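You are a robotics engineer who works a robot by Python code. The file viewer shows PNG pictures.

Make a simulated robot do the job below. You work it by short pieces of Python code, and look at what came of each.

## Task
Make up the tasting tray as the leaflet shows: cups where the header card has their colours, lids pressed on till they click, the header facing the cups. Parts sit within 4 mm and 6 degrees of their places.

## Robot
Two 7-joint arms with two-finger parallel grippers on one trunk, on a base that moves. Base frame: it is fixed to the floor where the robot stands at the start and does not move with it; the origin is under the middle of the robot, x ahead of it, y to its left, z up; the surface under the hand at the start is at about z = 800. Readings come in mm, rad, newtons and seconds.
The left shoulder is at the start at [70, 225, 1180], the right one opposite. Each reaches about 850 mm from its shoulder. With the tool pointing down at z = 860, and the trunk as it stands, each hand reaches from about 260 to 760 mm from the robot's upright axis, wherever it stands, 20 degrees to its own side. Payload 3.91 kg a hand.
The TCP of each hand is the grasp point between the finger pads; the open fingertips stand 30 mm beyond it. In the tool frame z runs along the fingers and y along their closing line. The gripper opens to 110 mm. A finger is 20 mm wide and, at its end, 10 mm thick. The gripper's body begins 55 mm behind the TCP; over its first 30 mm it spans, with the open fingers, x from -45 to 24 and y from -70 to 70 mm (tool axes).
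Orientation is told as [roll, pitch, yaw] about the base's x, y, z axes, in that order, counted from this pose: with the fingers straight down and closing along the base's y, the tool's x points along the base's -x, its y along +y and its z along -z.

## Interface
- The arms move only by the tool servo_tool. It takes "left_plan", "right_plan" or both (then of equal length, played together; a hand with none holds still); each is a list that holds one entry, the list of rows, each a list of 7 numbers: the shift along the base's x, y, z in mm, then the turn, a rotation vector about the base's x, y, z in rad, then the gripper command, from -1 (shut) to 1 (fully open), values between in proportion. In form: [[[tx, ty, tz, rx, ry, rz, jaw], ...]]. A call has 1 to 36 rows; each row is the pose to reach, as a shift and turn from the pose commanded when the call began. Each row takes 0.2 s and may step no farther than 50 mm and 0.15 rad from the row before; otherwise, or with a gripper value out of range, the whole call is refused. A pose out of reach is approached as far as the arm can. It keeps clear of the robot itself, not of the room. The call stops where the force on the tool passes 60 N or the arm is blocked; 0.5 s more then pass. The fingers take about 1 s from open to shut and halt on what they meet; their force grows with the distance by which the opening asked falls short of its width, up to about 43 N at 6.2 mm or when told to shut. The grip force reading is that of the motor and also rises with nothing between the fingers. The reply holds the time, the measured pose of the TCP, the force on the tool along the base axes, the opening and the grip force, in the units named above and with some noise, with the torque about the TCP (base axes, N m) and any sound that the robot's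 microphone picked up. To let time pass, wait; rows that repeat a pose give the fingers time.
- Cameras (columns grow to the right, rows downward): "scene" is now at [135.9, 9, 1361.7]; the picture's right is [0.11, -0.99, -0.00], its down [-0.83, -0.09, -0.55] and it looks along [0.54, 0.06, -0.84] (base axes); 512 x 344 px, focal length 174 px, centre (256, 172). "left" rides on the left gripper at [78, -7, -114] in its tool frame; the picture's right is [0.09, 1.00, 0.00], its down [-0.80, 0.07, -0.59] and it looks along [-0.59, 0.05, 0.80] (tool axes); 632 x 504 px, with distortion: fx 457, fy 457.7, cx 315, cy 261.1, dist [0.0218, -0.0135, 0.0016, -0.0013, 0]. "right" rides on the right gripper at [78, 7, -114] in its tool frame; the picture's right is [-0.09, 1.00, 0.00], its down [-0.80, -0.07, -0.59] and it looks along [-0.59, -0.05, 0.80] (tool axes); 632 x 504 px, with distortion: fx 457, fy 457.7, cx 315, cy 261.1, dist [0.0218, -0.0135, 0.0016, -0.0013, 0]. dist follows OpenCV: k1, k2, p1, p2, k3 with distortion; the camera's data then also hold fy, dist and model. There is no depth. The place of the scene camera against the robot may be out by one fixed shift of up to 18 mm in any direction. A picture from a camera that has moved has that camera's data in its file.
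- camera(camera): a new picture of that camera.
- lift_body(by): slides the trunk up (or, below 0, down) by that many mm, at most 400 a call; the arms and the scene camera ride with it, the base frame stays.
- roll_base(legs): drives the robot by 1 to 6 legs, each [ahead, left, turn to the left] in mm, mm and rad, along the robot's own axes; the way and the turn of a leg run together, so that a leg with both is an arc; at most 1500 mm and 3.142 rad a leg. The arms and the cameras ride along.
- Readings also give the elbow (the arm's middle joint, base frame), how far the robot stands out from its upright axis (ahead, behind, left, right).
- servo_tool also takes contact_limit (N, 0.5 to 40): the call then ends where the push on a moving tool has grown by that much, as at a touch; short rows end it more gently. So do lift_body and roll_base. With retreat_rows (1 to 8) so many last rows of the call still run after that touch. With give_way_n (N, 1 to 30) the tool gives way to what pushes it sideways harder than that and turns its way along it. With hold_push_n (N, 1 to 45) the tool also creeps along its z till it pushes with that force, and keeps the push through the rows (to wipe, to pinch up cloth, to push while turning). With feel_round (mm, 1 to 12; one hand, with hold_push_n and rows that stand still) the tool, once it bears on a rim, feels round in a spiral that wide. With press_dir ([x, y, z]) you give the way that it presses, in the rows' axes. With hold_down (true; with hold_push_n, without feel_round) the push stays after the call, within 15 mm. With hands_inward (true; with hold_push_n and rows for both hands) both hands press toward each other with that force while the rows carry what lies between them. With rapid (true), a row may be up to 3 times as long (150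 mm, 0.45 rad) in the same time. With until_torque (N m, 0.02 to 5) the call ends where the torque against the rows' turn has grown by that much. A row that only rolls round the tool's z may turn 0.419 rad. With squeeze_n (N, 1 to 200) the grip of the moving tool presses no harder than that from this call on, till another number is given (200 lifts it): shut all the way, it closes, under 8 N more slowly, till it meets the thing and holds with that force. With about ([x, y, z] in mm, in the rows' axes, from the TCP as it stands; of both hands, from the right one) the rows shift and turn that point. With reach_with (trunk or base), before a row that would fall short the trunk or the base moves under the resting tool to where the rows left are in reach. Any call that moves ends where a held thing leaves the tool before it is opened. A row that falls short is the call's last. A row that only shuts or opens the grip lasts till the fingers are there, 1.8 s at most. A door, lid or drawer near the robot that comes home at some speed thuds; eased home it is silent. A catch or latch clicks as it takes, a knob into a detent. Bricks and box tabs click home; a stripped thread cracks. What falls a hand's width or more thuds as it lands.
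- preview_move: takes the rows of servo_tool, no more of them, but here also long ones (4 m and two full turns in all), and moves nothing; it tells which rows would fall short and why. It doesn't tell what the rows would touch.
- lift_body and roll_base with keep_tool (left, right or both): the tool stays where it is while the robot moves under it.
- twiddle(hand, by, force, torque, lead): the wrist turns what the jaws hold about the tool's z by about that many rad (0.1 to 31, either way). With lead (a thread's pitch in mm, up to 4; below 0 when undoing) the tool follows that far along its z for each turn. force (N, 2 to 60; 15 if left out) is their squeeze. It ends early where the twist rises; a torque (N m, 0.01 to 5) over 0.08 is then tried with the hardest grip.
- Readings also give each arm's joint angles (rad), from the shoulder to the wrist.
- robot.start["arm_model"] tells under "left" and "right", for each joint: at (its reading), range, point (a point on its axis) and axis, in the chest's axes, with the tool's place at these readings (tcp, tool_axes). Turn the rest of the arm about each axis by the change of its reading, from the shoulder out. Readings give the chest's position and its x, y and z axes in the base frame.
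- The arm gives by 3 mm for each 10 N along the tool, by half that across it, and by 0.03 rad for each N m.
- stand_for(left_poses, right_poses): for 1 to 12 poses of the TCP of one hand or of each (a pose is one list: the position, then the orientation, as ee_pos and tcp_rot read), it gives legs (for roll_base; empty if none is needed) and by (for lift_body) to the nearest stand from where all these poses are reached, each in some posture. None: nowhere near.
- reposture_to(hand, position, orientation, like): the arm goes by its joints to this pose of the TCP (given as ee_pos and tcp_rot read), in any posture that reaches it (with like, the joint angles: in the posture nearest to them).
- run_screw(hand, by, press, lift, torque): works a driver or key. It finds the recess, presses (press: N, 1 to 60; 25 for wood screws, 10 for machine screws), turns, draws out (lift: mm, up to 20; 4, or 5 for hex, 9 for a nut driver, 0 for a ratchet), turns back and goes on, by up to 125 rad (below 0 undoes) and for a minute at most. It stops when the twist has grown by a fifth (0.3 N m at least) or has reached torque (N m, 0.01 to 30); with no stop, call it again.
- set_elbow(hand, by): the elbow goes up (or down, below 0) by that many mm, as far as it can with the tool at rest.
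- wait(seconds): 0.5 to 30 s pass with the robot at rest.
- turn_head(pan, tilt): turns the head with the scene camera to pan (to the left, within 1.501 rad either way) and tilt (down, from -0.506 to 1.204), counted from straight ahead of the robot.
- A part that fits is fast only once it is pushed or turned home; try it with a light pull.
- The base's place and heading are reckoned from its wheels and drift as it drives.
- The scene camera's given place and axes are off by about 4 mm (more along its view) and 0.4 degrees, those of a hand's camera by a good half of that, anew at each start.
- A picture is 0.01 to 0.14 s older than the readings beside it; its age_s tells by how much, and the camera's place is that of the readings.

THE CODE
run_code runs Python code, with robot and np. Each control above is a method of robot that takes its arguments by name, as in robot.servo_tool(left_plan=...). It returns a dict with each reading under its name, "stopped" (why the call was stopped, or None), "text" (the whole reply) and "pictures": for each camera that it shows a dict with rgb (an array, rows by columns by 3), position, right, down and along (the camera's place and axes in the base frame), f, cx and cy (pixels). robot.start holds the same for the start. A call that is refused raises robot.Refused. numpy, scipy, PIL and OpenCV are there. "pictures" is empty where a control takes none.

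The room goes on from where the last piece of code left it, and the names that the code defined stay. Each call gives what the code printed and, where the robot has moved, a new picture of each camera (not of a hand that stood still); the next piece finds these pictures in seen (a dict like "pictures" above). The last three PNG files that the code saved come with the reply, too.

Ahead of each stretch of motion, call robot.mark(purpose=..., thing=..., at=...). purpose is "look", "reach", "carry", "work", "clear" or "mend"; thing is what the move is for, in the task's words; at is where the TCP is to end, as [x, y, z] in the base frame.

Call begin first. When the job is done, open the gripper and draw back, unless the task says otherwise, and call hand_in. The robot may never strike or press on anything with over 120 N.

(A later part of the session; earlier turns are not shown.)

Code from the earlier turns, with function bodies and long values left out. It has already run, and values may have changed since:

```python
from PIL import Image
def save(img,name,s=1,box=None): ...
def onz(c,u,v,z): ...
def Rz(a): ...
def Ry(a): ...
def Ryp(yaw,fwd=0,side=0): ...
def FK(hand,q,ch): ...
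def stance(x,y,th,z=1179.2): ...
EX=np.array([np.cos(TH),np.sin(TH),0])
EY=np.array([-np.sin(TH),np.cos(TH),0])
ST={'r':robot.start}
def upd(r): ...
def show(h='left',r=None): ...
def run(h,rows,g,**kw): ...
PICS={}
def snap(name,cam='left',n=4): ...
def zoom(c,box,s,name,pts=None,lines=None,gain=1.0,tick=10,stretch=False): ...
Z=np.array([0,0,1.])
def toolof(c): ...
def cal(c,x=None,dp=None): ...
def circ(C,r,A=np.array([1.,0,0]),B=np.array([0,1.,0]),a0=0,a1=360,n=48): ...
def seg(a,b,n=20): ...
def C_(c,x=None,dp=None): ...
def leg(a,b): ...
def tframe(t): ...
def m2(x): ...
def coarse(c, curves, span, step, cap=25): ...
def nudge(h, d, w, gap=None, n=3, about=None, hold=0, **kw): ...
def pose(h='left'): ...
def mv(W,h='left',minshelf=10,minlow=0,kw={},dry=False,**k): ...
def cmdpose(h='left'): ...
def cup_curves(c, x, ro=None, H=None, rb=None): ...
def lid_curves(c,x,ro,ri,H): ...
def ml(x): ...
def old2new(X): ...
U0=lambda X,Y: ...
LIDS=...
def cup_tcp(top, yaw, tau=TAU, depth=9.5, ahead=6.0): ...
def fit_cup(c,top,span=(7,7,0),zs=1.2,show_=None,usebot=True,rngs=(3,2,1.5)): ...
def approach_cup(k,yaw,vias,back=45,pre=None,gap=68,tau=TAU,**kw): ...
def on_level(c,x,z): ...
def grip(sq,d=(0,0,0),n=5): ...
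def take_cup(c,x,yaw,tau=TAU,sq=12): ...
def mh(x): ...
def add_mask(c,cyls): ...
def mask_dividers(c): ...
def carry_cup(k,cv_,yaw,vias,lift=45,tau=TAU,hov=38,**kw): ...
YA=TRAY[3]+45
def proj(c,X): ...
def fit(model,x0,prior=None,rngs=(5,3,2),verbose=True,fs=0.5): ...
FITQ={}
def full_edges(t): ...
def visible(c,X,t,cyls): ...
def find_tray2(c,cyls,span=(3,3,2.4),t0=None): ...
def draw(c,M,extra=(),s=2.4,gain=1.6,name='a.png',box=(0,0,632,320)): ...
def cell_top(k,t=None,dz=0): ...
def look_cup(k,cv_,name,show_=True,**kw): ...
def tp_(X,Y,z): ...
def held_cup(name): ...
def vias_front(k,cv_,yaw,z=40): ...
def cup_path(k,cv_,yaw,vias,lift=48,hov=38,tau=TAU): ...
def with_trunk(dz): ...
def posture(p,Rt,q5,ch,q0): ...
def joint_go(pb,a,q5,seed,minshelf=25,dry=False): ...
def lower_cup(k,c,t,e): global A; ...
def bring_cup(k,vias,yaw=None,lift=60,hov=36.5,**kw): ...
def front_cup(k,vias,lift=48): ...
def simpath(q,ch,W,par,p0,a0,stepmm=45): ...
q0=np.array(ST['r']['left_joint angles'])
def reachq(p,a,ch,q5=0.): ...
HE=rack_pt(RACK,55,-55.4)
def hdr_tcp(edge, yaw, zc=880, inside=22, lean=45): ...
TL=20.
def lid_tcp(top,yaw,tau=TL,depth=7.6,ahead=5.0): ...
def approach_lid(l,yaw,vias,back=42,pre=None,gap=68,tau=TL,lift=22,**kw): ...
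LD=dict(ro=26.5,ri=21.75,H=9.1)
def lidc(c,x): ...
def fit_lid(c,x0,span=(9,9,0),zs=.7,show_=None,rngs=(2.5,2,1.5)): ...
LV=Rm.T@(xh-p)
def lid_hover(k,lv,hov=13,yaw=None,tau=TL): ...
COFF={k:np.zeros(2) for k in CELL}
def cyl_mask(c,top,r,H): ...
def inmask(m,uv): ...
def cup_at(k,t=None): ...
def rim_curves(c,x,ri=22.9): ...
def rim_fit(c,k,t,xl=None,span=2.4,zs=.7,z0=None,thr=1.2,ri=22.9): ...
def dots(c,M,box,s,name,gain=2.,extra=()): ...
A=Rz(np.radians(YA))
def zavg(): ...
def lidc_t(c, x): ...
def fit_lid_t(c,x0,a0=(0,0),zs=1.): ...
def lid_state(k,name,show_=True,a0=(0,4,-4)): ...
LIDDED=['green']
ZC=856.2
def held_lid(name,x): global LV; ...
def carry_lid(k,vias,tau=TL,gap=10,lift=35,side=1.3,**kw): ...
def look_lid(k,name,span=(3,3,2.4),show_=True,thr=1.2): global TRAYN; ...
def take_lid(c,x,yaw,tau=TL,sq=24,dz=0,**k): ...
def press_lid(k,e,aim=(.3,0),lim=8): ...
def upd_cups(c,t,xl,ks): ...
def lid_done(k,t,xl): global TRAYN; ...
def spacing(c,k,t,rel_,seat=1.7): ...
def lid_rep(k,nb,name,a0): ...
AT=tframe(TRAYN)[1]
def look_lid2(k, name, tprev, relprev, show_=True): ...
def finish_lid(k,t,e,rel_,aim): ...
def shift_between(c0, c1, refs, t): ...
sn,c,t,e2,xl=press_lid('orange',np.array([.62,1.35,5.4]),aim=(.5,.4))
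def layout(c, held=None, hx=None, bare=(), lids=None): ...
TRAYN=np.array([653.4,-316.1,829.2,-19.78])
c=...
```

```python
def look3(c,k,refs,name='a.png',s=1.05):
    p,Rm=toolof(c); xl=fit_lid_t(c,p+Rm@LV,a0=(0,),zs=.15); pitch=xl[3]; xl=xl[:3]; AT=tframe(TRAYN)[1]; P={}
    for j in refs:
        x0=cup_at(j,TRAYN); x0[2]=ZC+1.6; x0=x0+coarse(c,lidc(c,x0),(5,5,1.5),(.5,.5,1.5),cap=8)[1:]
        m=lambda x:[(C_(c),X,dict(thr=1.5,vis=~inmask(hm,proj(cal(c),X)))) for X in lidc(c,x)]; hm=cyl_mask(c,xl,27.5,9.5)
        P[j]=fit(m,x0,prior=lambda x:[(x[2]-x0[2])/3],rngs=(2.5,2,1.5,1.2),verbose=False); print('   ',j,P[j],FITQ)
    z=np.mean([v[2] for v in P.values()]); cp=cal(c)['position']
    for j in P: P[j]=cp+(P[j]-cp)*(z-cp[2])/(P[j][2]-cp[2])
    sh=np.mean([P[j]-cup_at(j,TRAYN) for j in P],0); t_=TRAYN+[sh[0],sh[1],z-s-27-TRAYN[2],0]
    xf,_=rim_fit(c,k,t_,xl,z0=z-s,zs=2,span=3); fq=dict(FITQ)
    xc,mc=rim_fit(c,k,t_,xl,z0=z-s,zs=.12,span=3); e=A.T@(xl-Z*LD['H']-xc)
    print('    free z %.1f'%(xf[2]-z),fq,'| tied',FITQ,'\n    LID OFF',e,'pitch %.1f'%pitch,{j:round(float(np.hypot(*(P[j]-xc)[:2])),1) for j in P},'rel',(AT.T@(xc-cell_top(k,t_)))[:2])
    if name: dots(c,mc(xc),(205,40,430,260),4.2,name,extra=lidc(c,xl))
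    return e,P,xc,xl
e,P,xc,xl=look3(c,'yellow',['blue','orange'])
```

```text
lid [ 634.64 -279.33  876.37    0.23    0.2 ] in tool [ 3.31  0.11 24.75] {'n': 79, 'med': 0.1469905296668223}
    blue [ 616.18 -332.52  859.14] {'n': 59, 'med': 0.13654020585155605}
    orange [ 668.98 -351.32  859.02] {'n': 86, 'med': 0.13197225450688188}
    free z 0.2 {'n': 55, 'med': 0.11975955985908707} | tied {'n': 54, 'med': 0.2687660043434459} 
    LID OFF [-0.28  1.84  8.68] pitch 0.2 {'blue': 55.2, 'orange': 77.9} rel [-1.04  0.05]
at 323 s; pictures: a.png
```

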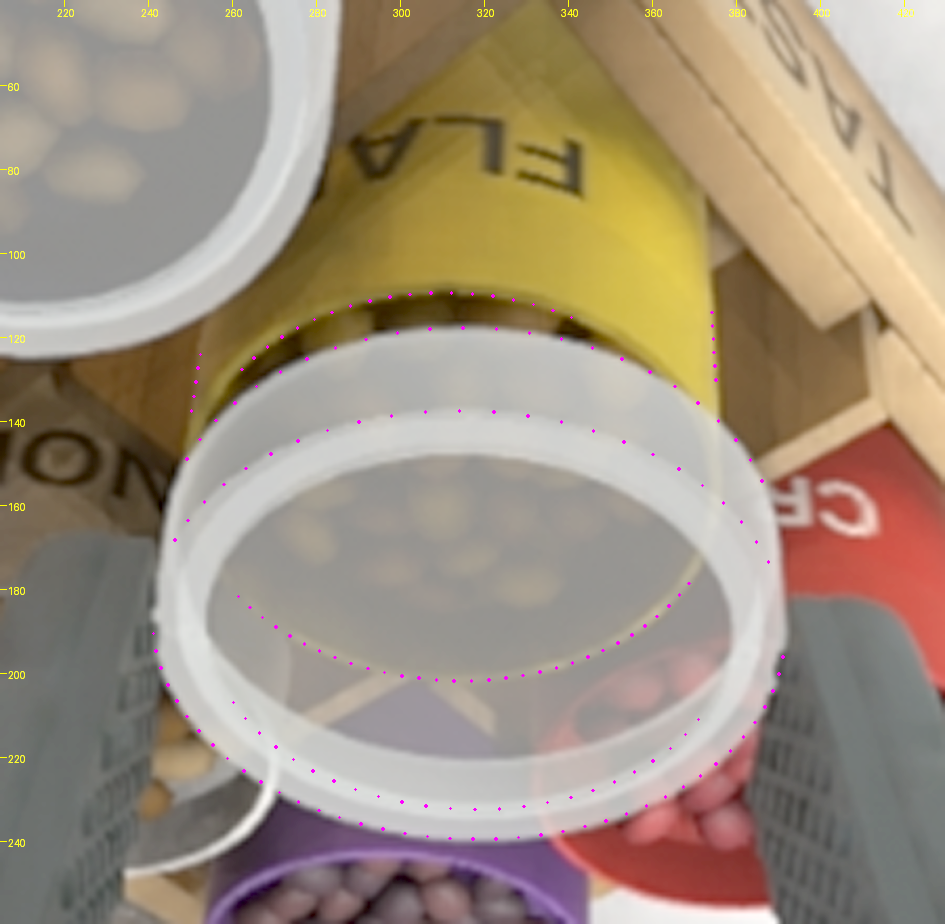

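```python
COFF['yellow']=np.array([-1.,0.])
sn,c,t,e2,xl=press_lid('yellow',np.array([-.45,1.84,9.4]),aim=(0,.4))
if sn: P,t_=layout(c,'yellow',xl,('white','red','purple'),lids=['orange','blue'])
```

```text
left t 325.8 pos [632.7, -284.2, 888.9] rpy [  0.2 -20.6  25. ] F [0.0, -0.5, 2.2] M [0.06, -0.04, -0.05] gap 51.5 20.7 stop stopped in row 9 (left hand): the force on the tool changed by as much as was asked; the commanded pose now lies on the row's line, as far along as the tool got
   q [ 0.04  0.28  0.54  1.62 -0.17 -1.5   0.79] elbow [223.8, -233.9, 1011.9] J5z 1053 shelf 34 chest [-54.6, -412.8, 1294.0]
   !! ["left joints allow a turn about the tool's z of: [5.585, -5.236]", "stopped in row 9 (left hand): the force on the tool changed by as much as was asked; the commanded pose now lies on the row's line, as far along as the tool got"]
   no snap
   lid [ 637.61 -280.83  865.14    0.23    0.42] in tool [ 3.28  0.11 24.72] {'n': 77, 'med': 0.11137681599274639}
   tray [ 652.83 -314.96  830.6   -19.76    0.3    -0.15] {'n': 48, 'med': 0.2911102586990869} 
   lid top - cup top [ 1.49 -1.53  7.54] pitch 0.2
at 326 s; pictures: scene, left, a.png
```

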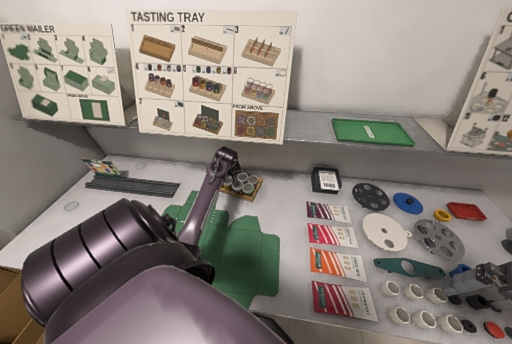

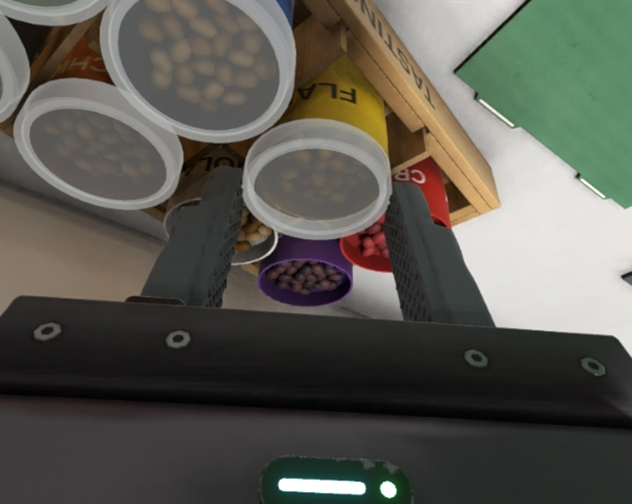

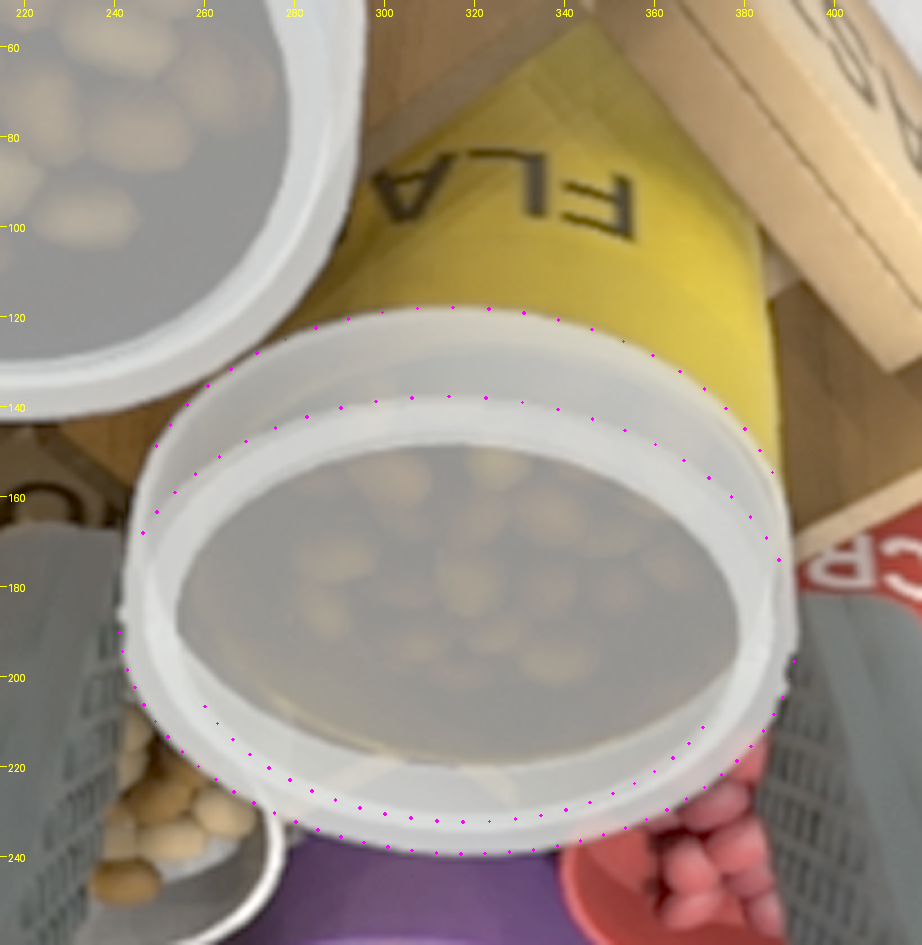

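```python
def track(c,refs,P0,xc0):
    # offset of the held lid from the cup, carried over by the neighbouring lids
    p,Rm=toolof(c); xl=fit_lid_t(c,p+Rm@LV,a0=(0,-5,5,-10),zs=.15); hm=cyl_mask(c,xl[:3],27.5,9.5); D=[]
    for j in refs:
        x0=P0[j].copy(); x0=x0+coarse(c,lidc(c,x0),(5,5,1.5),(.5,.5,1.5),cap=8)[1:]
        m=lambda x:[(C_(c),X,dict(thr=1.5,vis=~inmask(hm,proj(cal(c),X)))) for X in lidc(c,x)]
        D.append(fit(m,x0,prior=lambda x:[(x[2]-x0[2])/3],rngs=(2.5,2,1.5,1.2),verbose=False)-P0[j])
    Rt=A@Ry(-np.radians(xl[3]))@A.T; xc=xc0+np.mean(D,0); e=A.T@(xl[:3]+Rt@[0,0,-LD['H']]-xc); print('   refs',np.round(D,1).tolist(),'LID BOTTOM OFF',e,'pitch %.1f roll %.1f'%(xl[3],xl[4])); return e,xl,xc
e1,xl,xc1=track(c,['blue','orange'],P,xc)
dots(c,[],(215,50,420,260),4.5,'a.png',extra=[circ(xc1,24)]+rim_curves(c,xc1)[2:])
```

```text
lid [ 637.65 -280.81  865.08    0.24    0.46] in tool [ 3.26  0.12 24.79] {'n': 80, 'med': 0.12043523837153969}
   refs [[-0.1, 1.0, -0.9], [-0.1, 1.1, -0.8]] LID BOTTOM OFF [ 1.5  -1.79 -1.75] pitch 0.2 roll 0.5
at 326 s; pictures: a.png
```

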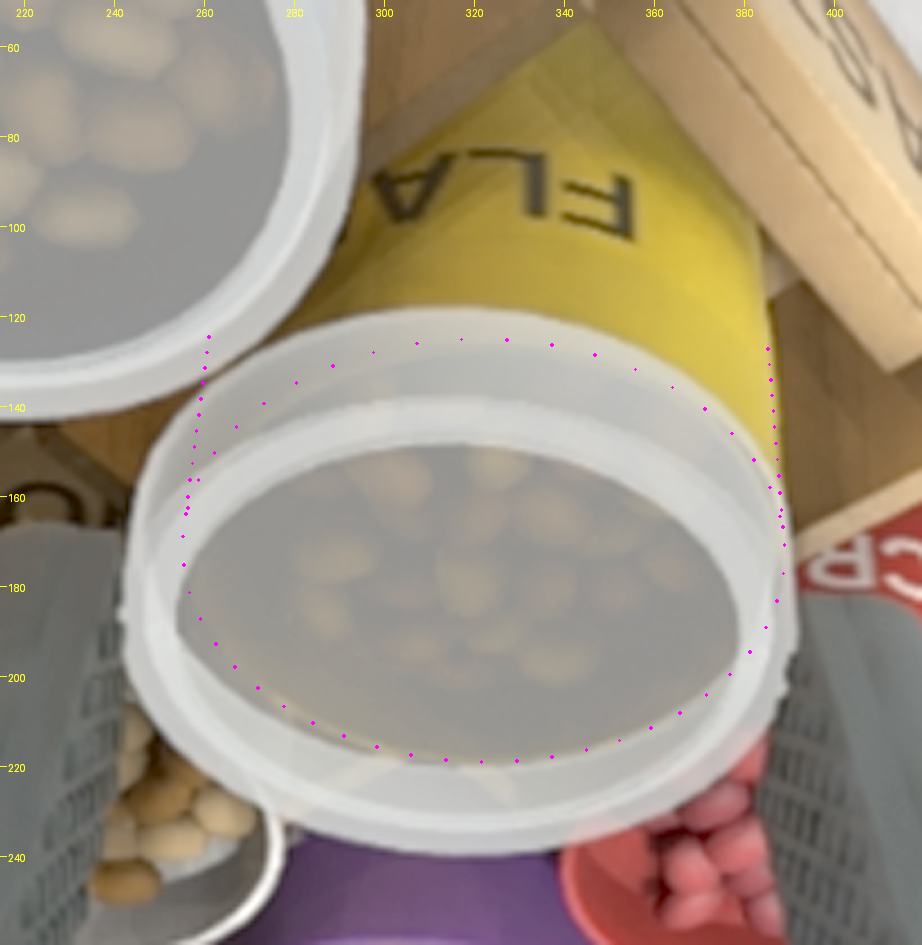

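```python
def slide_press(k,d,lim=9,dz=10.5):
    robot.mark(purpose="work", thing="lid on the %s cup"%k, at=[float(v) for v in pose()[0]+A@[d[0],d[1],-6.6]])
    D=A@[d[0],d[1],0]; st=[(.35,0),(.7,-.3),(1,-.7),(1,-1.3),(1,-3)]+[(.9,-z) for z in np.linspace(3,dz,4)[1:]]
    r=run('left',[[*map(float,D*f+Z*z),0,0,0,-1.] for f,z in st],0,contact_limit=lim); sn='snap' in r['text']; print('   SNAP' if sn else '   no snap')
    c,t,e2,xl=lid_state(k,'in_'+k,a0=(0,-5,5,-10)); return sn,c,t,e2,xl
sn,c,t,e2,xl=slide_press('yellow',(0,2.3))
if sn: P,t_=layout(c,'yellow',xl,('white','red','purple'),lids=['orange','blue'])
else: e1,xl,xc1=track(c,['blue','orange'],P,xc)
```

```text
left t 328.3 pos [630.8, -281.1, 880.8] rpy [ -0.2 -20.1  25.2] F [-0.6, 0.2, 4.4] M [-0.03, -0.01, -0.02] gap 51.5 20.7 stop stopped in row 8 (left hand): the force on the tool changed by as much as was asked; the commanded pose now lies on the row's line, as far along as the tool got
   q [ 0.03  0.27  0.56  1.61 -0.17 -1.48  0.78] elbow [221.3, -237.9, 1011.4] J5z 1049 shelf 39 chest [-54.9, -413.5, 1295.2]
   !! ["left joints allow a turn about the tool's z of: [5.585, -5.236]", 'heard: snap', "stopped in row 8 (left hand): the force on the tool changed by as much as was asked; the commanded pose now lies on the row's line, as far along as the tool got"]
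   SNAP
   lid [ 636.66 -281.07  857.71    0.09    0.09] in tool [ 3.    0.14 25.1 ] {'n': 89, 'med': 0.23211620353304285}
   tray [ 654.2  -317.08  829.65  -19.73    0.14   -0.02] {'n': 42, 'med': 0.28578016912545756} 
   lid top - cup top [0.21 1.16 1.06] pitch 0.1
    white {'n': 34, 'med': 0.13267441796246626}
    red {'n': 30, 'med': 0.40219289204057074}
    purple {'n': 43, 'med': 0.2758842572379083}
   z 858.0 {'orange': [0.3, -1.2], 'blue': [-1.7, -1.4], 'yellow': [-1.4, 0.5], 'white': [1.8, 0.7], 'red': [0.5, -3.0], 'purple': [0.3, -0.8]}
at 328 s; pictures: scene, left, a.png
```

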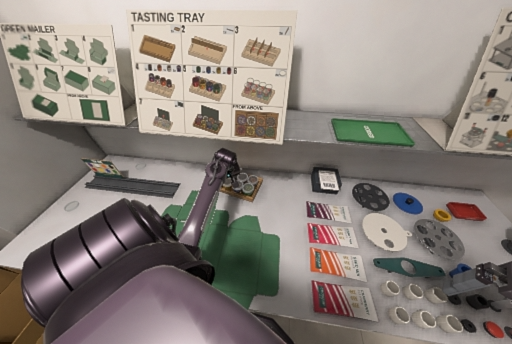

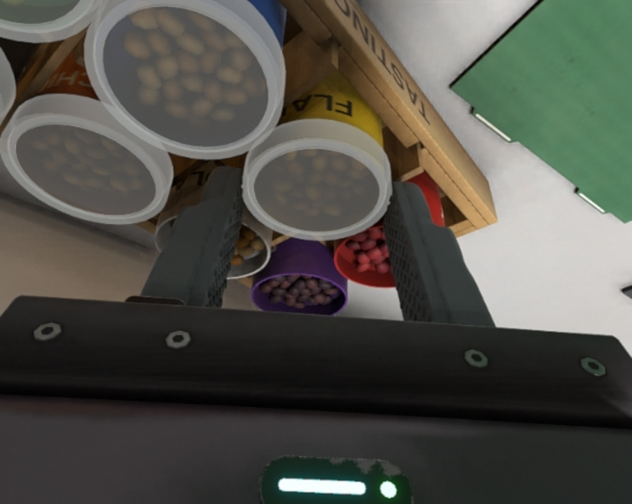

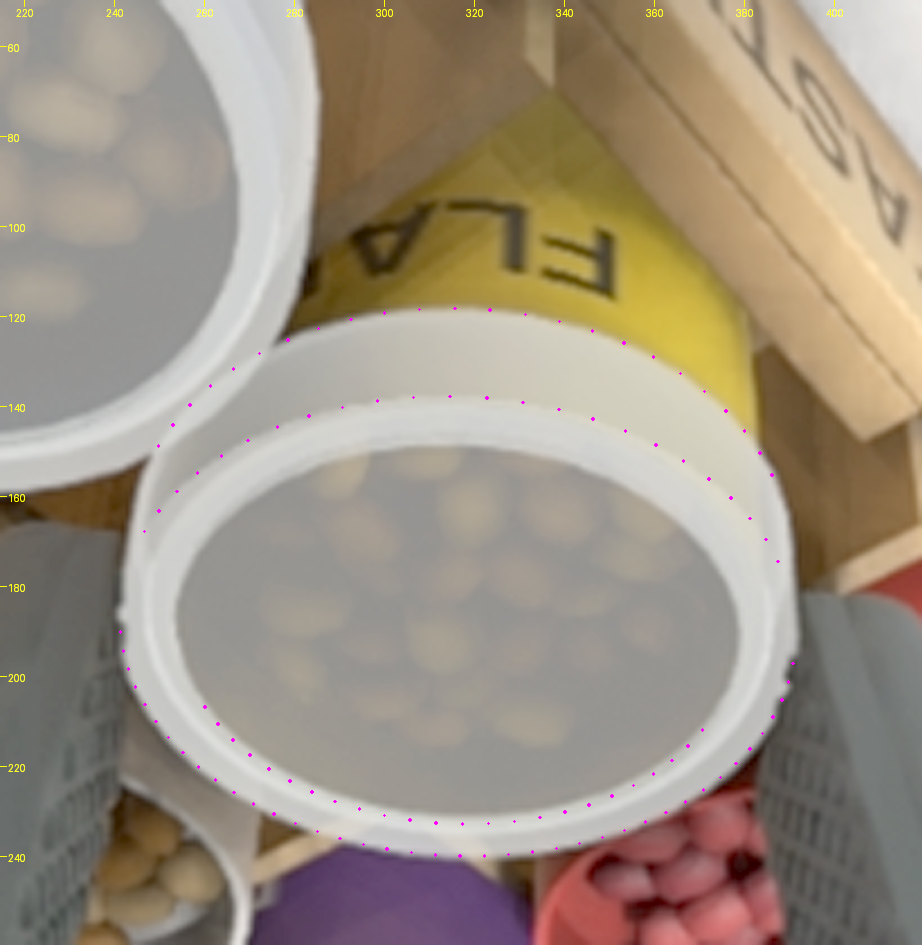

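```python
robot.mark(purpose="work", thing="yellow cup in its cell", at=[float(v) for v in pose()[0]+AT@[0,-2,0]])
nudge('left',AT@[.2,-2.3,1.3],[0,0,0],n=3,hold=1)
c=snap('in2_yellow','left',6); p,Rm=toolof(c); xl=fit_lid_t(c,p+Rm@LV,a0=(0,),zs=.3); COFF['red']=np.array([0,-1.6])
P,t_=layout(c,'yellow',xl,('white','red','purple'),lids=['orange','blue'])
```

```text
left t 329.1 pos [627.5, -283.9, 881.3] rpy [ -0.2 -20.2  25.2] F [0.4, 0.6, 1.6] M [0.02, -0.02, 0.0] gap 51.5 21.0 stop None
   q [ 0.03  0.27  0.55  1.62 -0.17 -1.49  0.78] elbow [215.9, -234.4, 1009.5] J5z 1050 shelf 38 chest [-55.7, -412.7, 1295.3]
   !! ["left joints allow a turn about the tool's z of: [5.585, -5.236]"]
   lid [ 633.81 -282.59  857.65    0.1     0.09] in tool [ 3.07  0.16 24.95] {'n': 85, 'med': 0.2633790936559244}
    white {'n': 36, 'med': 0.11573136477726903}
    red {'n': 36, 'med': 0.34009311927242253}
    purple {'n': 41, 'med': 0.31753138331759856}
   z 857.8 {'orange': [0.4, -0.5], 'blue': [-1.6, -0.7], 'yellow': [-1.6, -0.9], 'white': [1.8, 1.4], 'red': [0.4, -2.4], 'purple': [-0.1, 0.1]}
at 329 s; pictures: scene
```

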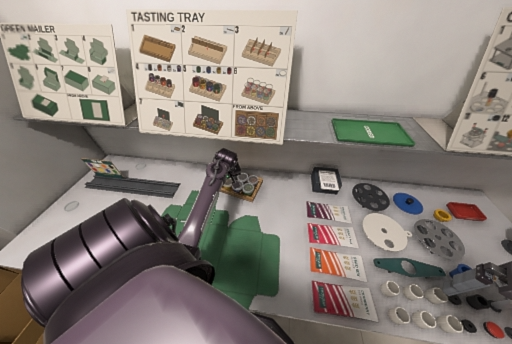

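```python
LIDDED.append('yellow'); robot.mark(purpose="clear", thing="lid on the yellow cup", at=[628,-284,903])
COFF.update(orange=np.array([0.3,-1.]),yellow=np.array([-1.6,-1.2]),white=np.array([1.4,.6]),red=np.array([0,-1.5]),blue=np.array([-1.6,-1.]),purple=np.array([0,0.]))
LIDS['c']=np.array([384.5,210.8,810.3])
c=approach_lid('c',48,[(np.array([530,-60,903]),(36,TL),62)],pre=[57,57],lift=24)
if c is not None:
    x=fit_lid(c,LIDS['c'],span=(8,8,0),show_=3.5); ok=FITQ['n']>80 and FITQ['med']<.35 and np.hypot(*(x-LIDS['c'])[:2])<5; save(c['rgb'],'c.png')
    if ok:
        r=take_lid(c,x,48,dz=-.6)
        if r and 50.5<r['left_finger_gap']<53.5:
            c,xh=held_lid('c',x)
            if abs(xh[3])<1.5:
                r=carry_lid('white',[(np.array([500,40,895]),(40,TL))],side=0,gap=10.5)
                if r:
                    c=snap('hovlid_white','left',8); e,P,xc,xl=look3(c,'white',['orange','yellow'],s=2.0); print('FK gap',(pose()[0]+pose()[1]@LV)[2]-9.1-ZC)
```

```text
sim: err 0.0 shelf 19 wall 299 lowest 841 elbowz 994 self 52 q [-0.1   0.34  2.01  1.37 -0.53 -1.37  0.09] rows 19
left t 334.0 pos [373.9, 196.8, 872.5] rpy [  0.1 -19.9  47.9] F [0.1, -0.5, 0.0] M [0.01, 0.01, 0.03] gap 67.4 0.1 stop None
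   q [-0.09  0.34  2.    1.37 -0.48 -1.37  0.05] elbow [189.9, -176.8, 1019.6] J5z 1041 shelf 275 chest [-55.3, -411.6, 1296.0]
   !! ["left joints allow a turn about the tool's z of: [4.538, -5.585]"]
   lid [384.18 209.12 809.85] in tool [ 5.87  1.61 63.91] {'n': 99, 'med': 0.1465504870761209}
sim: err 0.0 shelf 244 wall 288 lowest 801 elbowz 1020 self 99 q [-0.16  0.35  1.95  1.21 -0.47 -1.23  0.09] rows 6
left t 336.6 pos [379.5, 206.1, 832.9] rpy [  0.2 -19.8  48. ] F [0.1, 0.0, 0.8] M [0.0, 0.02, -0.01] gap 62.7 0.0 stop None
   q [-0.14  0.35  1.96  1.22 -0.42 -1.24  0.04] elbow [183.9, -163.7, 1023.6] J5z 1010 shelf 284 chest [-55.2, -411.6, 1296.0]
   !! ["left joints allow a turn about the tool's z of: [4.538, -5.236]"]
left t 337.7 pos [380.0, 204.2, 832.7] rpy [  0.2 -19.9  47.6] F [-0.4, -0.4, -0.1] M [0.0, 0.02, 0.05] gap 51.9 25.5 stop None
   q [-0.14  0.35  1.96  1.22 -0.43 -1.24  0.04] elbow [183.2, -164.6, 1024.1] J5z 1011 shelf 283 chest [-55.3, -411.6, 1296.0]
   !! ["left joints allow a turn about the tool's z of: [4.538, -5.236]"]
   lid [383.42 208.31 811.75] in tool [ 1.53  0.1  22.62] {'n': 94, 'med': 0.19159916074280114}
   lid [383.36 208.24 811.84  -0.04   0.04] in tool [ 1.59  0.1  22.51] {'n': 94, 'med': 0.21048622361591834}
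sim: err 0.0 shelf 20 wall 289 lowest 808 elbowz 1000 self 64 q [ 0.22  0.38  0.47  1.39 -0.24 -1.48  0.87] rows 19
left t 341.9 pos [681.0, -300.6, 897.9] rpy [  0.1 -20.   25.6] F [-0.2, -0.5, -0.2] M [0.0, 0.0, 0.03] gap 51.9 25.4 stop None
   q [ 0.21  0.36  0.46  1.42 -0.05 -1.49  0.7 ] elbow [271.7, -249.9, 1026.8] J5z 1066 shelf 20 chest [-54.5, -413.1, 1296.7]
   !! ["left joints allow a turn about the tool's z of: [5.411, -5.236]"]
   lid [ 688.03 -298.47  875.21   -0.04   -0.19] in tool [ 1.63  0.06 22.51] {'n': 81, 'med': 0.1707843467779981}
    orange [ 668.37 -352.04  857.23] {'n': 58, 'med': 0.1343298410773318}
    yellow [ 633.83 -283.19  857.2 ] {'n': 68, 'med': 0.17989808833228324}
    free z -1.1 {'n': 66, 'med': 0.23268918001856953} | tied {'n': 66, 'med': 0.27609077437550394} 
    LID OFF [ 0.89  2.31 10.69] pitch -0.0 {'orange': 54.8, 'yellow': 57.2} rel [1.62 0.15]
FK gap 10.418624386714328
at 342 s; pictures: scene, left, c.png, a.png
```

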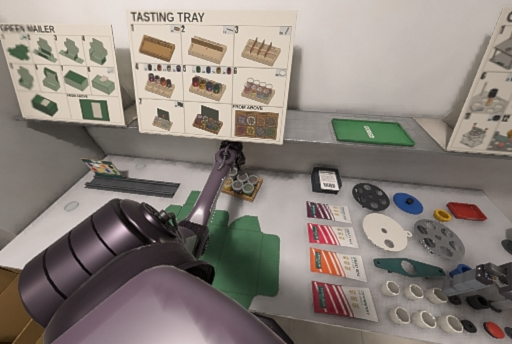

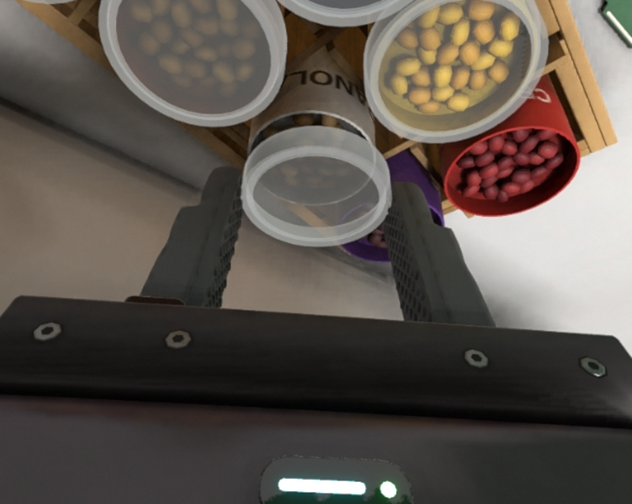

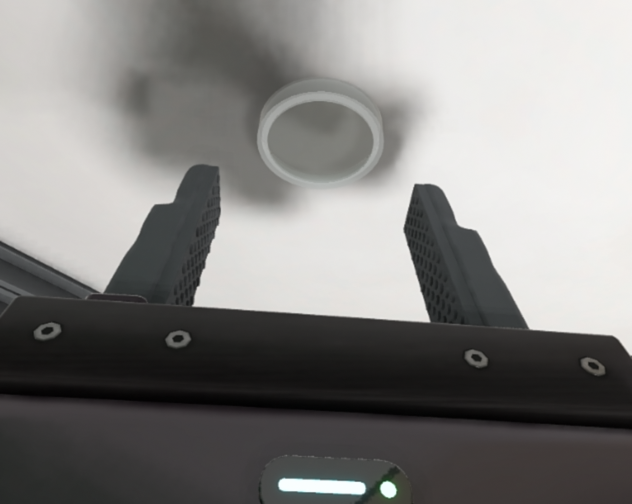

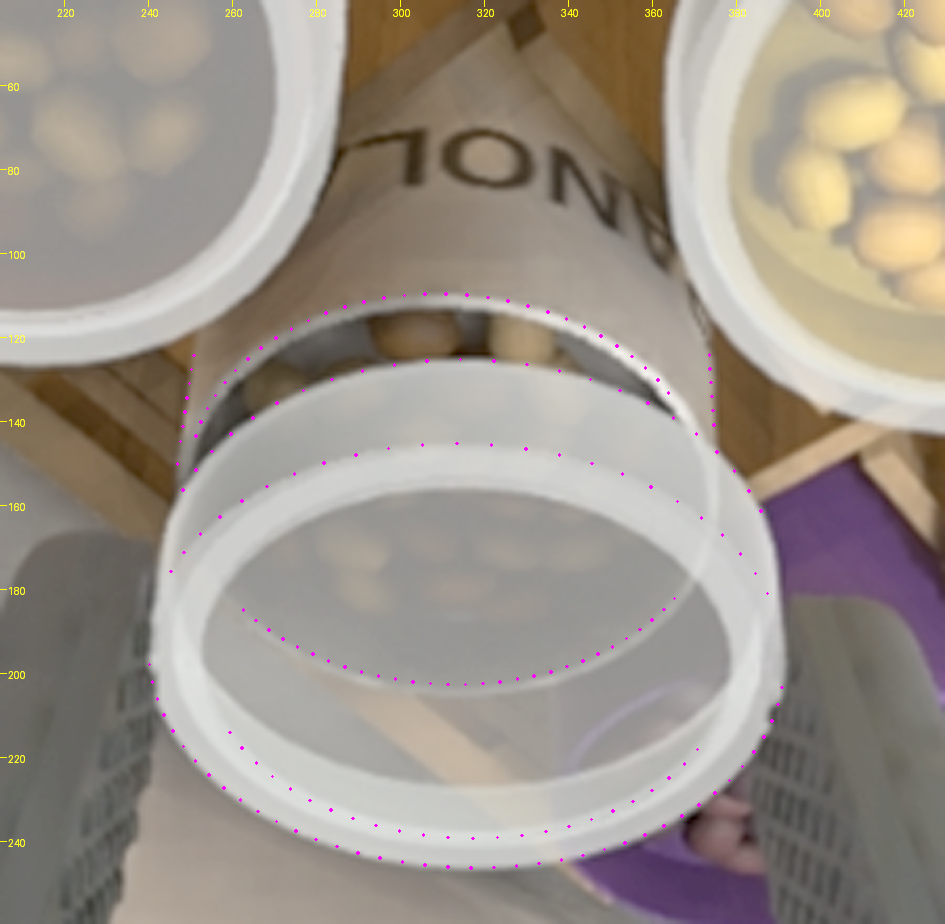

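```python
x0=xc+A@[1.4,0,0]; t_=TRAYN.copy(); t_[:3]+=x0-cup_at('white',TRAYN)
for zs in (.12,2):
    xc2,mc=rim_fit(c,'white',t_,xl,z0=x0[2],zs=zs,span=0); print(A.T@(xl-Z*9.1-xc2),FITQ,{j:round(float(np.hypot(*(P[j]-xc2)[:2])),1) for j in P})
xc,mc=rim_fit(c,'white',t_,xl,z0=x0[2],zs=.12,span=0); e=A.T@(xl-Z*9.1-xc)
dots(c,mc(xc),(235,95,395,225),6,'a.png')
```

```text
[0.56 2.22 9.53] {'n': 59, 'med': 0.16618110703621977} {'orange': 55.1, 'yellow': 57.4}
[1.02 2.25 9.  ] {'n': 64, 'med': 0.10237345523970456} {'orange': 54.8, 'yellow': 57.1}
at 342 s; pictures: a.png
```

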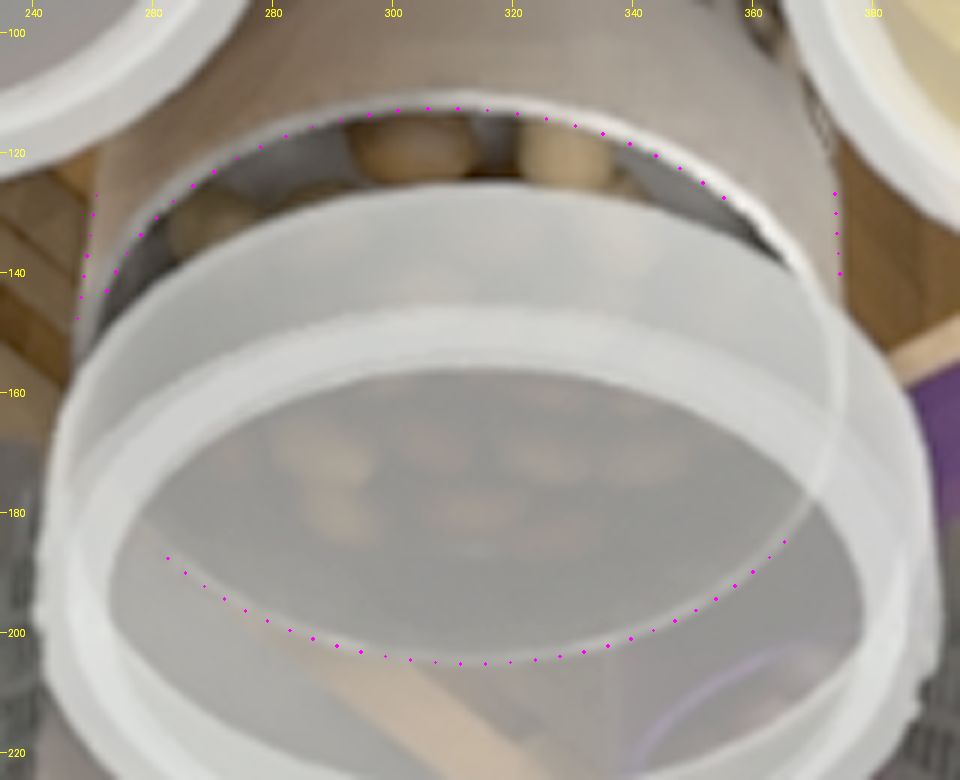

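```python
xc=xc+A@[.9,0,-1.05]; COFF['white']=np.array([1.8,.8])
sn,c,t,e2,xl=press_lid('white',np.array([-.3,2.2,10.6]),aim=(0,.7))
if sn: P,t_=layout(c,'white',xl,('red','purple'),lids=['orange','yellow'])
else: e1,xl,xc1=track(c,['orange','yellow'],P,xc)
```

```text
left t 344.0 pos [685.2, -301.5, 878.9] rpy [  0.3 -20.2  25.6] F [-0.2, 1.5, 7.4] M [0.09, 0.04, 0.03] gap 51.9 25.1 stop None
   q [ 0.21  0.36  0.44  1.36 -0.04 -1.44  0.71] elbow [271.9, -250.2, 1029.8] J5z 1049 shelf 41 chest [-56.8, -412.4, 1295.4]
   !! ["left joints allow a turn about the tool's z of: [5.585, -5.236]", 'heard: snap']
   SNAP
   lid [ 689.77 -299.7   857.18   -0.18   -0.17] in tool [ 1.61  0.05 22.54] {'n': 88, 'med': 0.3091252774450225}
   tray [ 651.7  -319.48  829.13  -19.79   -0.48   -0.7 ] {'n': 28, 'med': 0.3566618349147854} 
   lid top - cup top [2.84 2.39 1.05] pitch -0.2
    red {'n': 83, 'med': 0.23792709371480208}
    purple {'n': 34, 'med': 0.2884036543150055}
   z 857.1 {'orange': [-0.0, -0.8], 'yellow': [-2.0, -1.7], 'white': [2.5, 1.1], 'red': [0.4, -1.8], 'purple': [1.1, 1.0]}
at 344 s; pictures: scene, left, a.png
```

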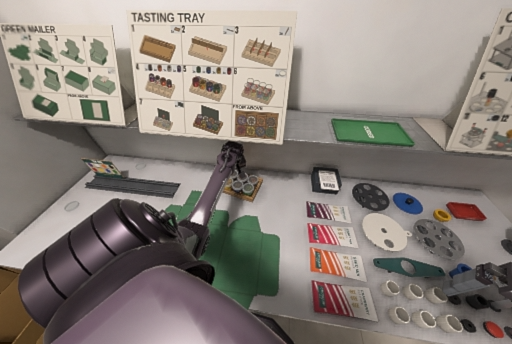

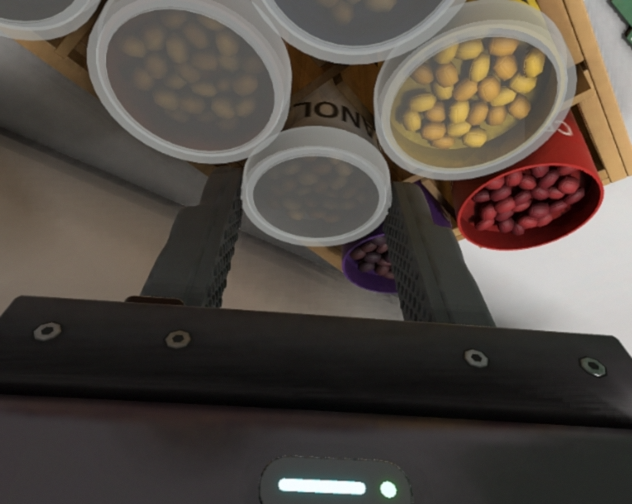

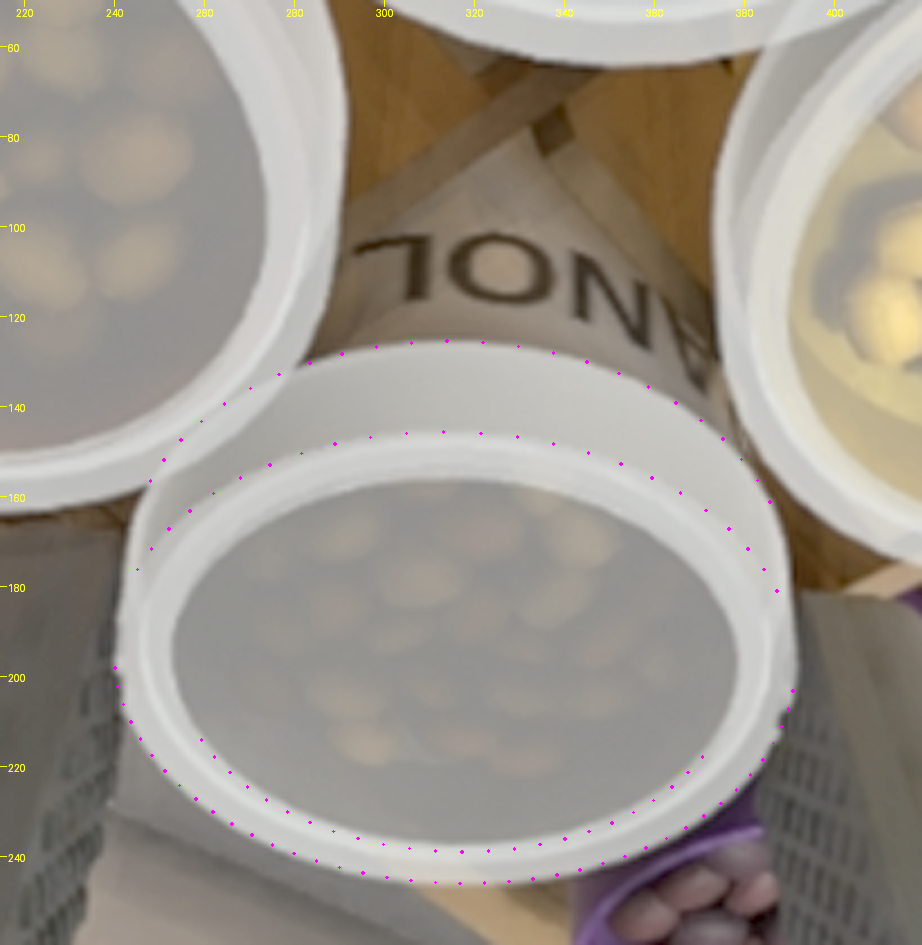

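```python
LIDDED.append('white'); COFF.update(white=np.array([2.,1.1]),red=np.array([.5,-.8]),purple=np.array([1.,1.2]))
hp=hdr_tcp(HE,-6.06,872,25); ht=hdr_tcp(tp_(66.2,-80,0),-19.75,875,25); res=[]
for xp in (30,):
 for yp in (-290,-250,-215,-180):
  for th in (-41,-48):
   for z in (1230,1295):
    b=EX*xp+EY*yp; c2=stance(b[0],b[1],th,z); S=FK('left',q0,c2)[2][1]; o=[]
    for p_,a_ in [(lid_tcp(LIDS['far']+[6,6,0],47,28,ahead=4),(47,28)),(lid_tcp(LIDS['L'],58,20),(58,20)),(lid_tcp(cell_top('red',dz=18),YA,28),(YA,28)),(hp+Z*25,(-96,-45)),(ht+Z*25,(-109.7,-45)),(ht,(-109.7,-45))]:
        q,ep,rc,sc_,pts=reachq(p_,a_,c2); o.append((ep,sc_,q[3],q[5],rc[0]))
    o=np.array(o); print(yp,th,z,b[:2].round(),S[:2].round(),'err',o[:,0].round(),'self',o[2:,1].round(),'q4',o[:2,2].round(2),'q6',o[3:,3].round(2),'shelf',o[3:5,4].round())
```

```text
-290 -41 1230 [  -5. -292.] [ 197. -171.] err [ 8.  0.  0.  0. 10.  0.] self [102. 172. 106. 104.] q4 [0.05 0.67] q6 [-1.37 -2.01 -1.98] shelf [41. 37.]
-290 -41 1295 [  -5. -292.] [ 197. -171.] err [51.  1.  0.  0.  0.  0.] self [103. 171.  98.  94.] q4 [0.07 0.12] q6 [-1.23 -1.89 -1.82] shelf [36. 23.]
-290 -48 1230 [  -5. -292.] [ 210. -196.] err [15.  0.  0.  0. 32. 11.] self [ 95. 166. 122. 120.] q4 [0.07 0.44] q6 [-1.32 -2.01 -2.01] shelf [41. 43.]
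-290 -48 1295 [  -5. -292.] [ 210. -196.] err [49. 29.  0.  0.  0.  0.] self [ 95. 166. 115. 111.] q4 [0.27 0.26] q6 [-1.18 -1.95 -1.89] shelf [35. 26.]
-250 -41 1230 [   0. -252.] [ 201. -131.] err [0. 0. 0. 0. 0. 0.] self [106. 166.  97.  94.] q4 [0.6  0.98] q6 [-1.46 -2.01 -1.95] shelf [41. 31.]
-250 -41 1295 [   0. -252.] [ 201. -131.] err [14.  0.  0.  0.  0.  0.] self [108. 164.  87.  82.] q4 [0.26 0.75] q6 [-1.33 -1.83 -1.74] shelf [40. 15.]
-250 -48 1230 [   0. -252.] [ 215. -156.] err [ 0.  0.  0.  0. 24.  5.] self [103. 158. 113. 111.] q4 [0.57 0.86] q6 [-1.42 -2.01 -2.01] shelf [41. 38.]
-250 -48 1295 [   0. -252.] [ 215. -156.] err [15.  0.  0.  0.  0.  0.] self [104. 157. 106. 102.] q4 [0.08 0.59] q6 [-1.29 -1.93 -1.86] shelf [39. 24.]
-215 -41 1230 [   4. -217.] [206. -96.] err [0. 0. 0. 0. 0. 0.] self [108. 162.  88.  84.] q4 [0.81 1.18] q6 [-1.54 -1.95 -1.87] shelf [41. 26.]
-215 -41 1295 [   4. -217.] [206. -96.] err [ 0.  0.  0.  0.  1. 12.] self [109. 160.  73.  73.] q4 [0.49 0.99] q6 [-1.41 -1.65 -1.67] shelf [41. -3.]
-215 -48 1230 [   4. -217.] [ 219. -122.] err [ 0.  0.  0.  0. 11.  0.] self [108. 153. 105. 103.] q4 [0.8  1.08] q6 [-1.5  -2.01 -1.99] shelf [41. 35.]
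-215 -48 1295 [   4. -217.] [ 219. -122.] err [0. 0. 0. 0. 0. 0.] self [109. 151.  97.  93.] q4 [0.48 0.88] q6 [-1.37 -1.88 -1.8 ] shelf [41. 18.]
-180 -41 1230 [   8. -182.] [210. -61.] err [ 0.  0.  0.  0.  2. 11.] self [107. 159.  73.  70.] q4 [0.95 1.34] q6 [-1.61 -1.76 -1.69] shelf [41. 10.]
-180 -41 1295 [   8. -182.] [210. -61.] err [ 0.  0.  0.  0. 25. 35.] self [108. 156.  71.  66.] q4 [0.71 1.18] q6 [-1.48 -1.73 -1.61] shelf [41.  2.]
-180 -48 1230 [   8. -182.] [223. -87.] err [0. 0. 0. 0. 0. 0.] self [111. 149.  98.  94.] q4 [0.96 1.27] q6 [-1.57 -1.99 -1.93] shelf [41. 28.]
-180 -48 1295 [   8. -182.] [223. -87.] err [0. 0. 0. 0. 0. 8.] self [111. 147.  87.  79.] q4 [0.72 1.09] q6 [-1.44 -1.78 -1.6 ] shelf [41.  4.]
at 344 s; pictures: none, as the robot has not moved
```

```python
robot.mark(purpose="clear", thing="lid on the white cup", at=[685,-301,902])
p,Rm=cmdpose(); g=lid_tcp(LIDS['far'],47,28,ahead=4)
robot.mark(purpose="reach", thing="lid", at=[float(v) for v in g])
r=mv([(p+Z*24,None),(np.array([585,-90,908]),(40,28),64)],pre=[57,57],blend=10,start=(p,Rm))
if r:
    a_=np.array(ST['r']['robot x, y, heading'],float); b=EX*24+EY*-254; l_=leg(a_,np.r_[b[:2],a_[2]]); print(l_)
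    r=upd(robot.roll_base(legs=[l_])); show(); print(r['robot x, y, heading'])
    if not r['stopped']:
        r=upd(robot.lift_body(by=-75,keep_tool='left')); show()
```

```text
sim: err 0.0 shelf 19 wall 558 lowest 847 elbowz 1005 self 77 q [-0.16  0.21  0.97  1.76 -0.13 -1.4   0.64] rows 11
left t 347.9 pos [583.1, -92.1, 906.3] rpy [ -0.2 -27.9  39.7] F [-0.1, -0.3, 0.6] M [0.0, -0.01, 0.01] gap 63.5 0.1 stop None
   q [-0.15  0.19  0.95  1.76 -0.05 -1.39  0.56] elbow [164.7, -207.4, 1007.2] J5z 1057 shelf 59 chest [-56.0, -411.9, 1295.3]
   !! ["left joints allow a turn about the tool's z of: [5.585, -6.109]"]
[-58.91717721748379, 151.16907050243367, 0.0]
left t 349.9 pos [637.5, 64.5, 904.5] rpy [ -0.2 -28.   39.9] F [-0.7, -0.3, -0.1] M [0.01, 0.02, 0.01] gap 63.5 0.1 stop None
   q [-0.15  0.19  0.95  1.76 -0.05 -1.39  0.56] elbow [217.4, -57.8, 1004.7] J5z 1057 shelf 41 chest [-0.7, -256.7, 1295.5]
[-5.3, -259.2, -0.712]
left t 351.6 pos [637.6, 63.7, 906.5] rpy [ -0.1 -28.1  40. ] F [0.0, -0.6, 1.0] M [0.02, -0.01, -0.03] gap 63.5 0.0 stop None
   q [-0.08  0.23  1.01  1.89 -0.08 -1.59  0.52] elbow [243.5, -59.0, 934.6] J5z 1044 shelf 39 chest [-1.6, -258.9, 1221.9]
at 352 s; pictures: scene, right, left
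```

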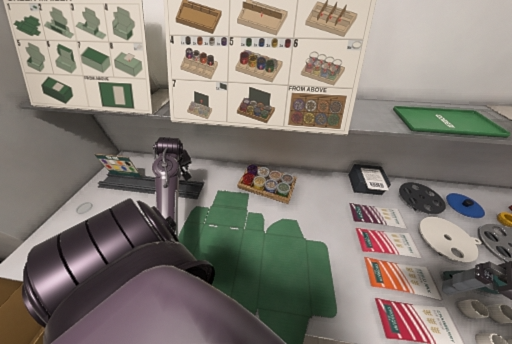

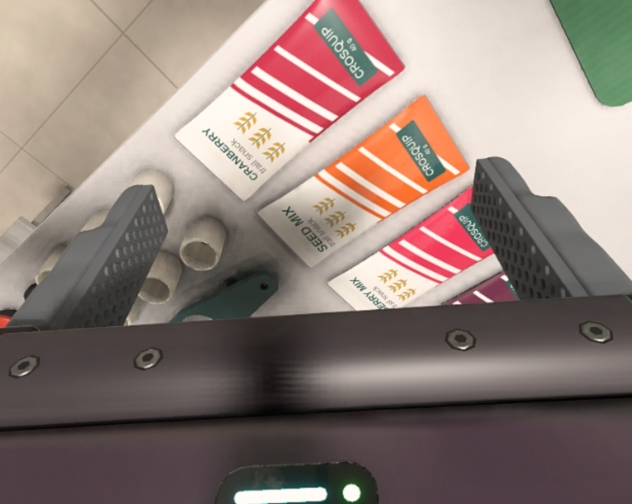

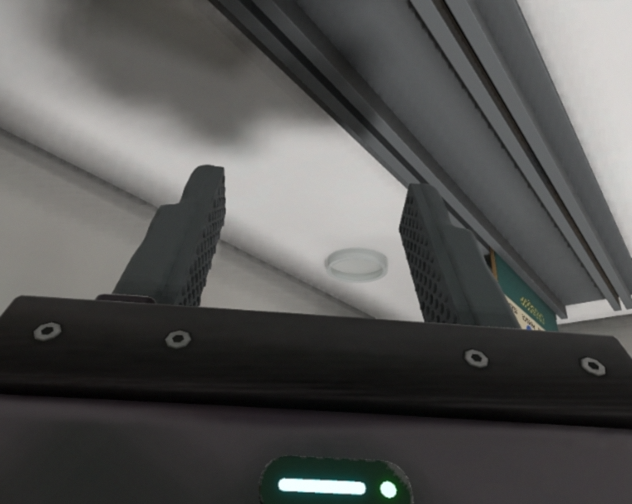

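```python
c=snap('way_far','left',6); x=fit_lid(c,LIDS['far'],span=(15,15,0),zs=.3,show_=None)
W_=np.array([onz(cal(c),u,v,801.3) for u,v in ((0,127),(90,174),(150,204),(240,249),(300,279),(360,308))]); print(W_@EX,W_@EY)
print('hdr edge pred',proj(cal(c),np.array([np.r_[HE[:2],821],np.r_[HE[:2],860]])))
zoom(c,(300,200,600,340),3.6,'a.png',tick=10,gain=1.5,lines=[proj(cal(c),X) for X in lidc(c,x)]+[proj(cal(c),seg(np.r_[HE[:2],821],np.r_[HE[:2],880],5))])
```

```text
lid [782.2  248.4  810.13] in tool [-156.52   51.    193.56] {'n': 89, 'med': 0.30162591982881415}
[818.37 819.25 818.34 816.42 814.58 810.25] [ 82.43 135.7  179.7  265.58 342.23 439.81]
hdr edge pred [[486.24 251.24]
 [492.93 302.32]]
at 352 s; pictures: a.png
```

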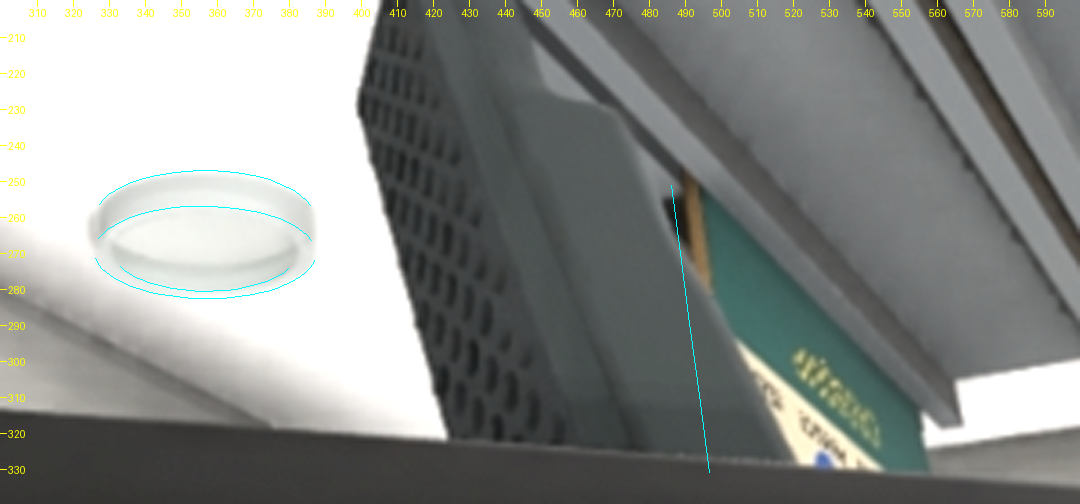

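```python
LIDS['far']=np.r_[x[:2],810.3]; TF=32.
def gap_hw(p,Rm,hw=75):
    B=np.array([[x_,y_,z_] for x_ in np.linspace(-45,30,8) for y_ in (-hw,hw) for z_ in np.linspace(-55,-130,9)])@Rm.T+p
    Rr=Rz(np.radians(-6.06)); b=(B-np.r_[673,266,0])@Rr; d=np.c_[np.abs(b[:,0])-1.5,np.maximum(-b[:,1],0),np.maximum(b[:,2]-941,0)].clip(0)
    return np.linalg.norm(d,axis=1).min(),816-(B@EX).max()
g=lid_tcp(LIDS['far'],45,TF,ahead=4); Rg=Ryp(45,TF)
for s in (0,20,42,70): print(s,np.round(gap_hw(g-Rg[:,2]*s,Rg)))
robot.mark(purpose="reach", thing="lid", at=[float(v) for v in g])
r=mv([(g-Rg[:,2]*42+[-32,-42,18],(45,TF),68),(g-Rg[:,2]*42,(45,TF),68)],v=30,blend=30)
if r: c=snap('prelid_far','left',6); x=fit_lid(c,LIDS['far'],span=(8,8,0),show_=3.5)
```

```text
0 [14. 11.]
20 [13. 17.]
42 [14. 25.]
70 [14. 34.]
sim: err 0.0 shelf 39 wall 227 lowest 837 elbowz 933 self 84 q [ 0.11  0.72  1.05  1.   -0.09 -1.16  0.48] rows 10
left t 354.5 pos [757.4, 223.9, 865.8] rpy [ -0.1 -31.9  45.1] F [0.3, 0.8, -0.2] M [-0.03, 0.0, 0.03] gap 67.8 0.1 stop None
   q [ 0.12  0.7   1.04  1.01 -0.06 -1.16  0.45] elbow [356.9, 4.9, 1006.1] J5z 1021 shelf 71 chest [-0.5, -258.5, 1221.8]
   !! ["left joints allow a turn about the tool's z of: [5.411, -5.76]"]
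   lid [779.85 246.7  808.51] in tool [ 2.84  1.32 64.21] {'n': 104, 'med': 0.18118735244661813}
at 355 s; pictures: scene, left, a.png
```

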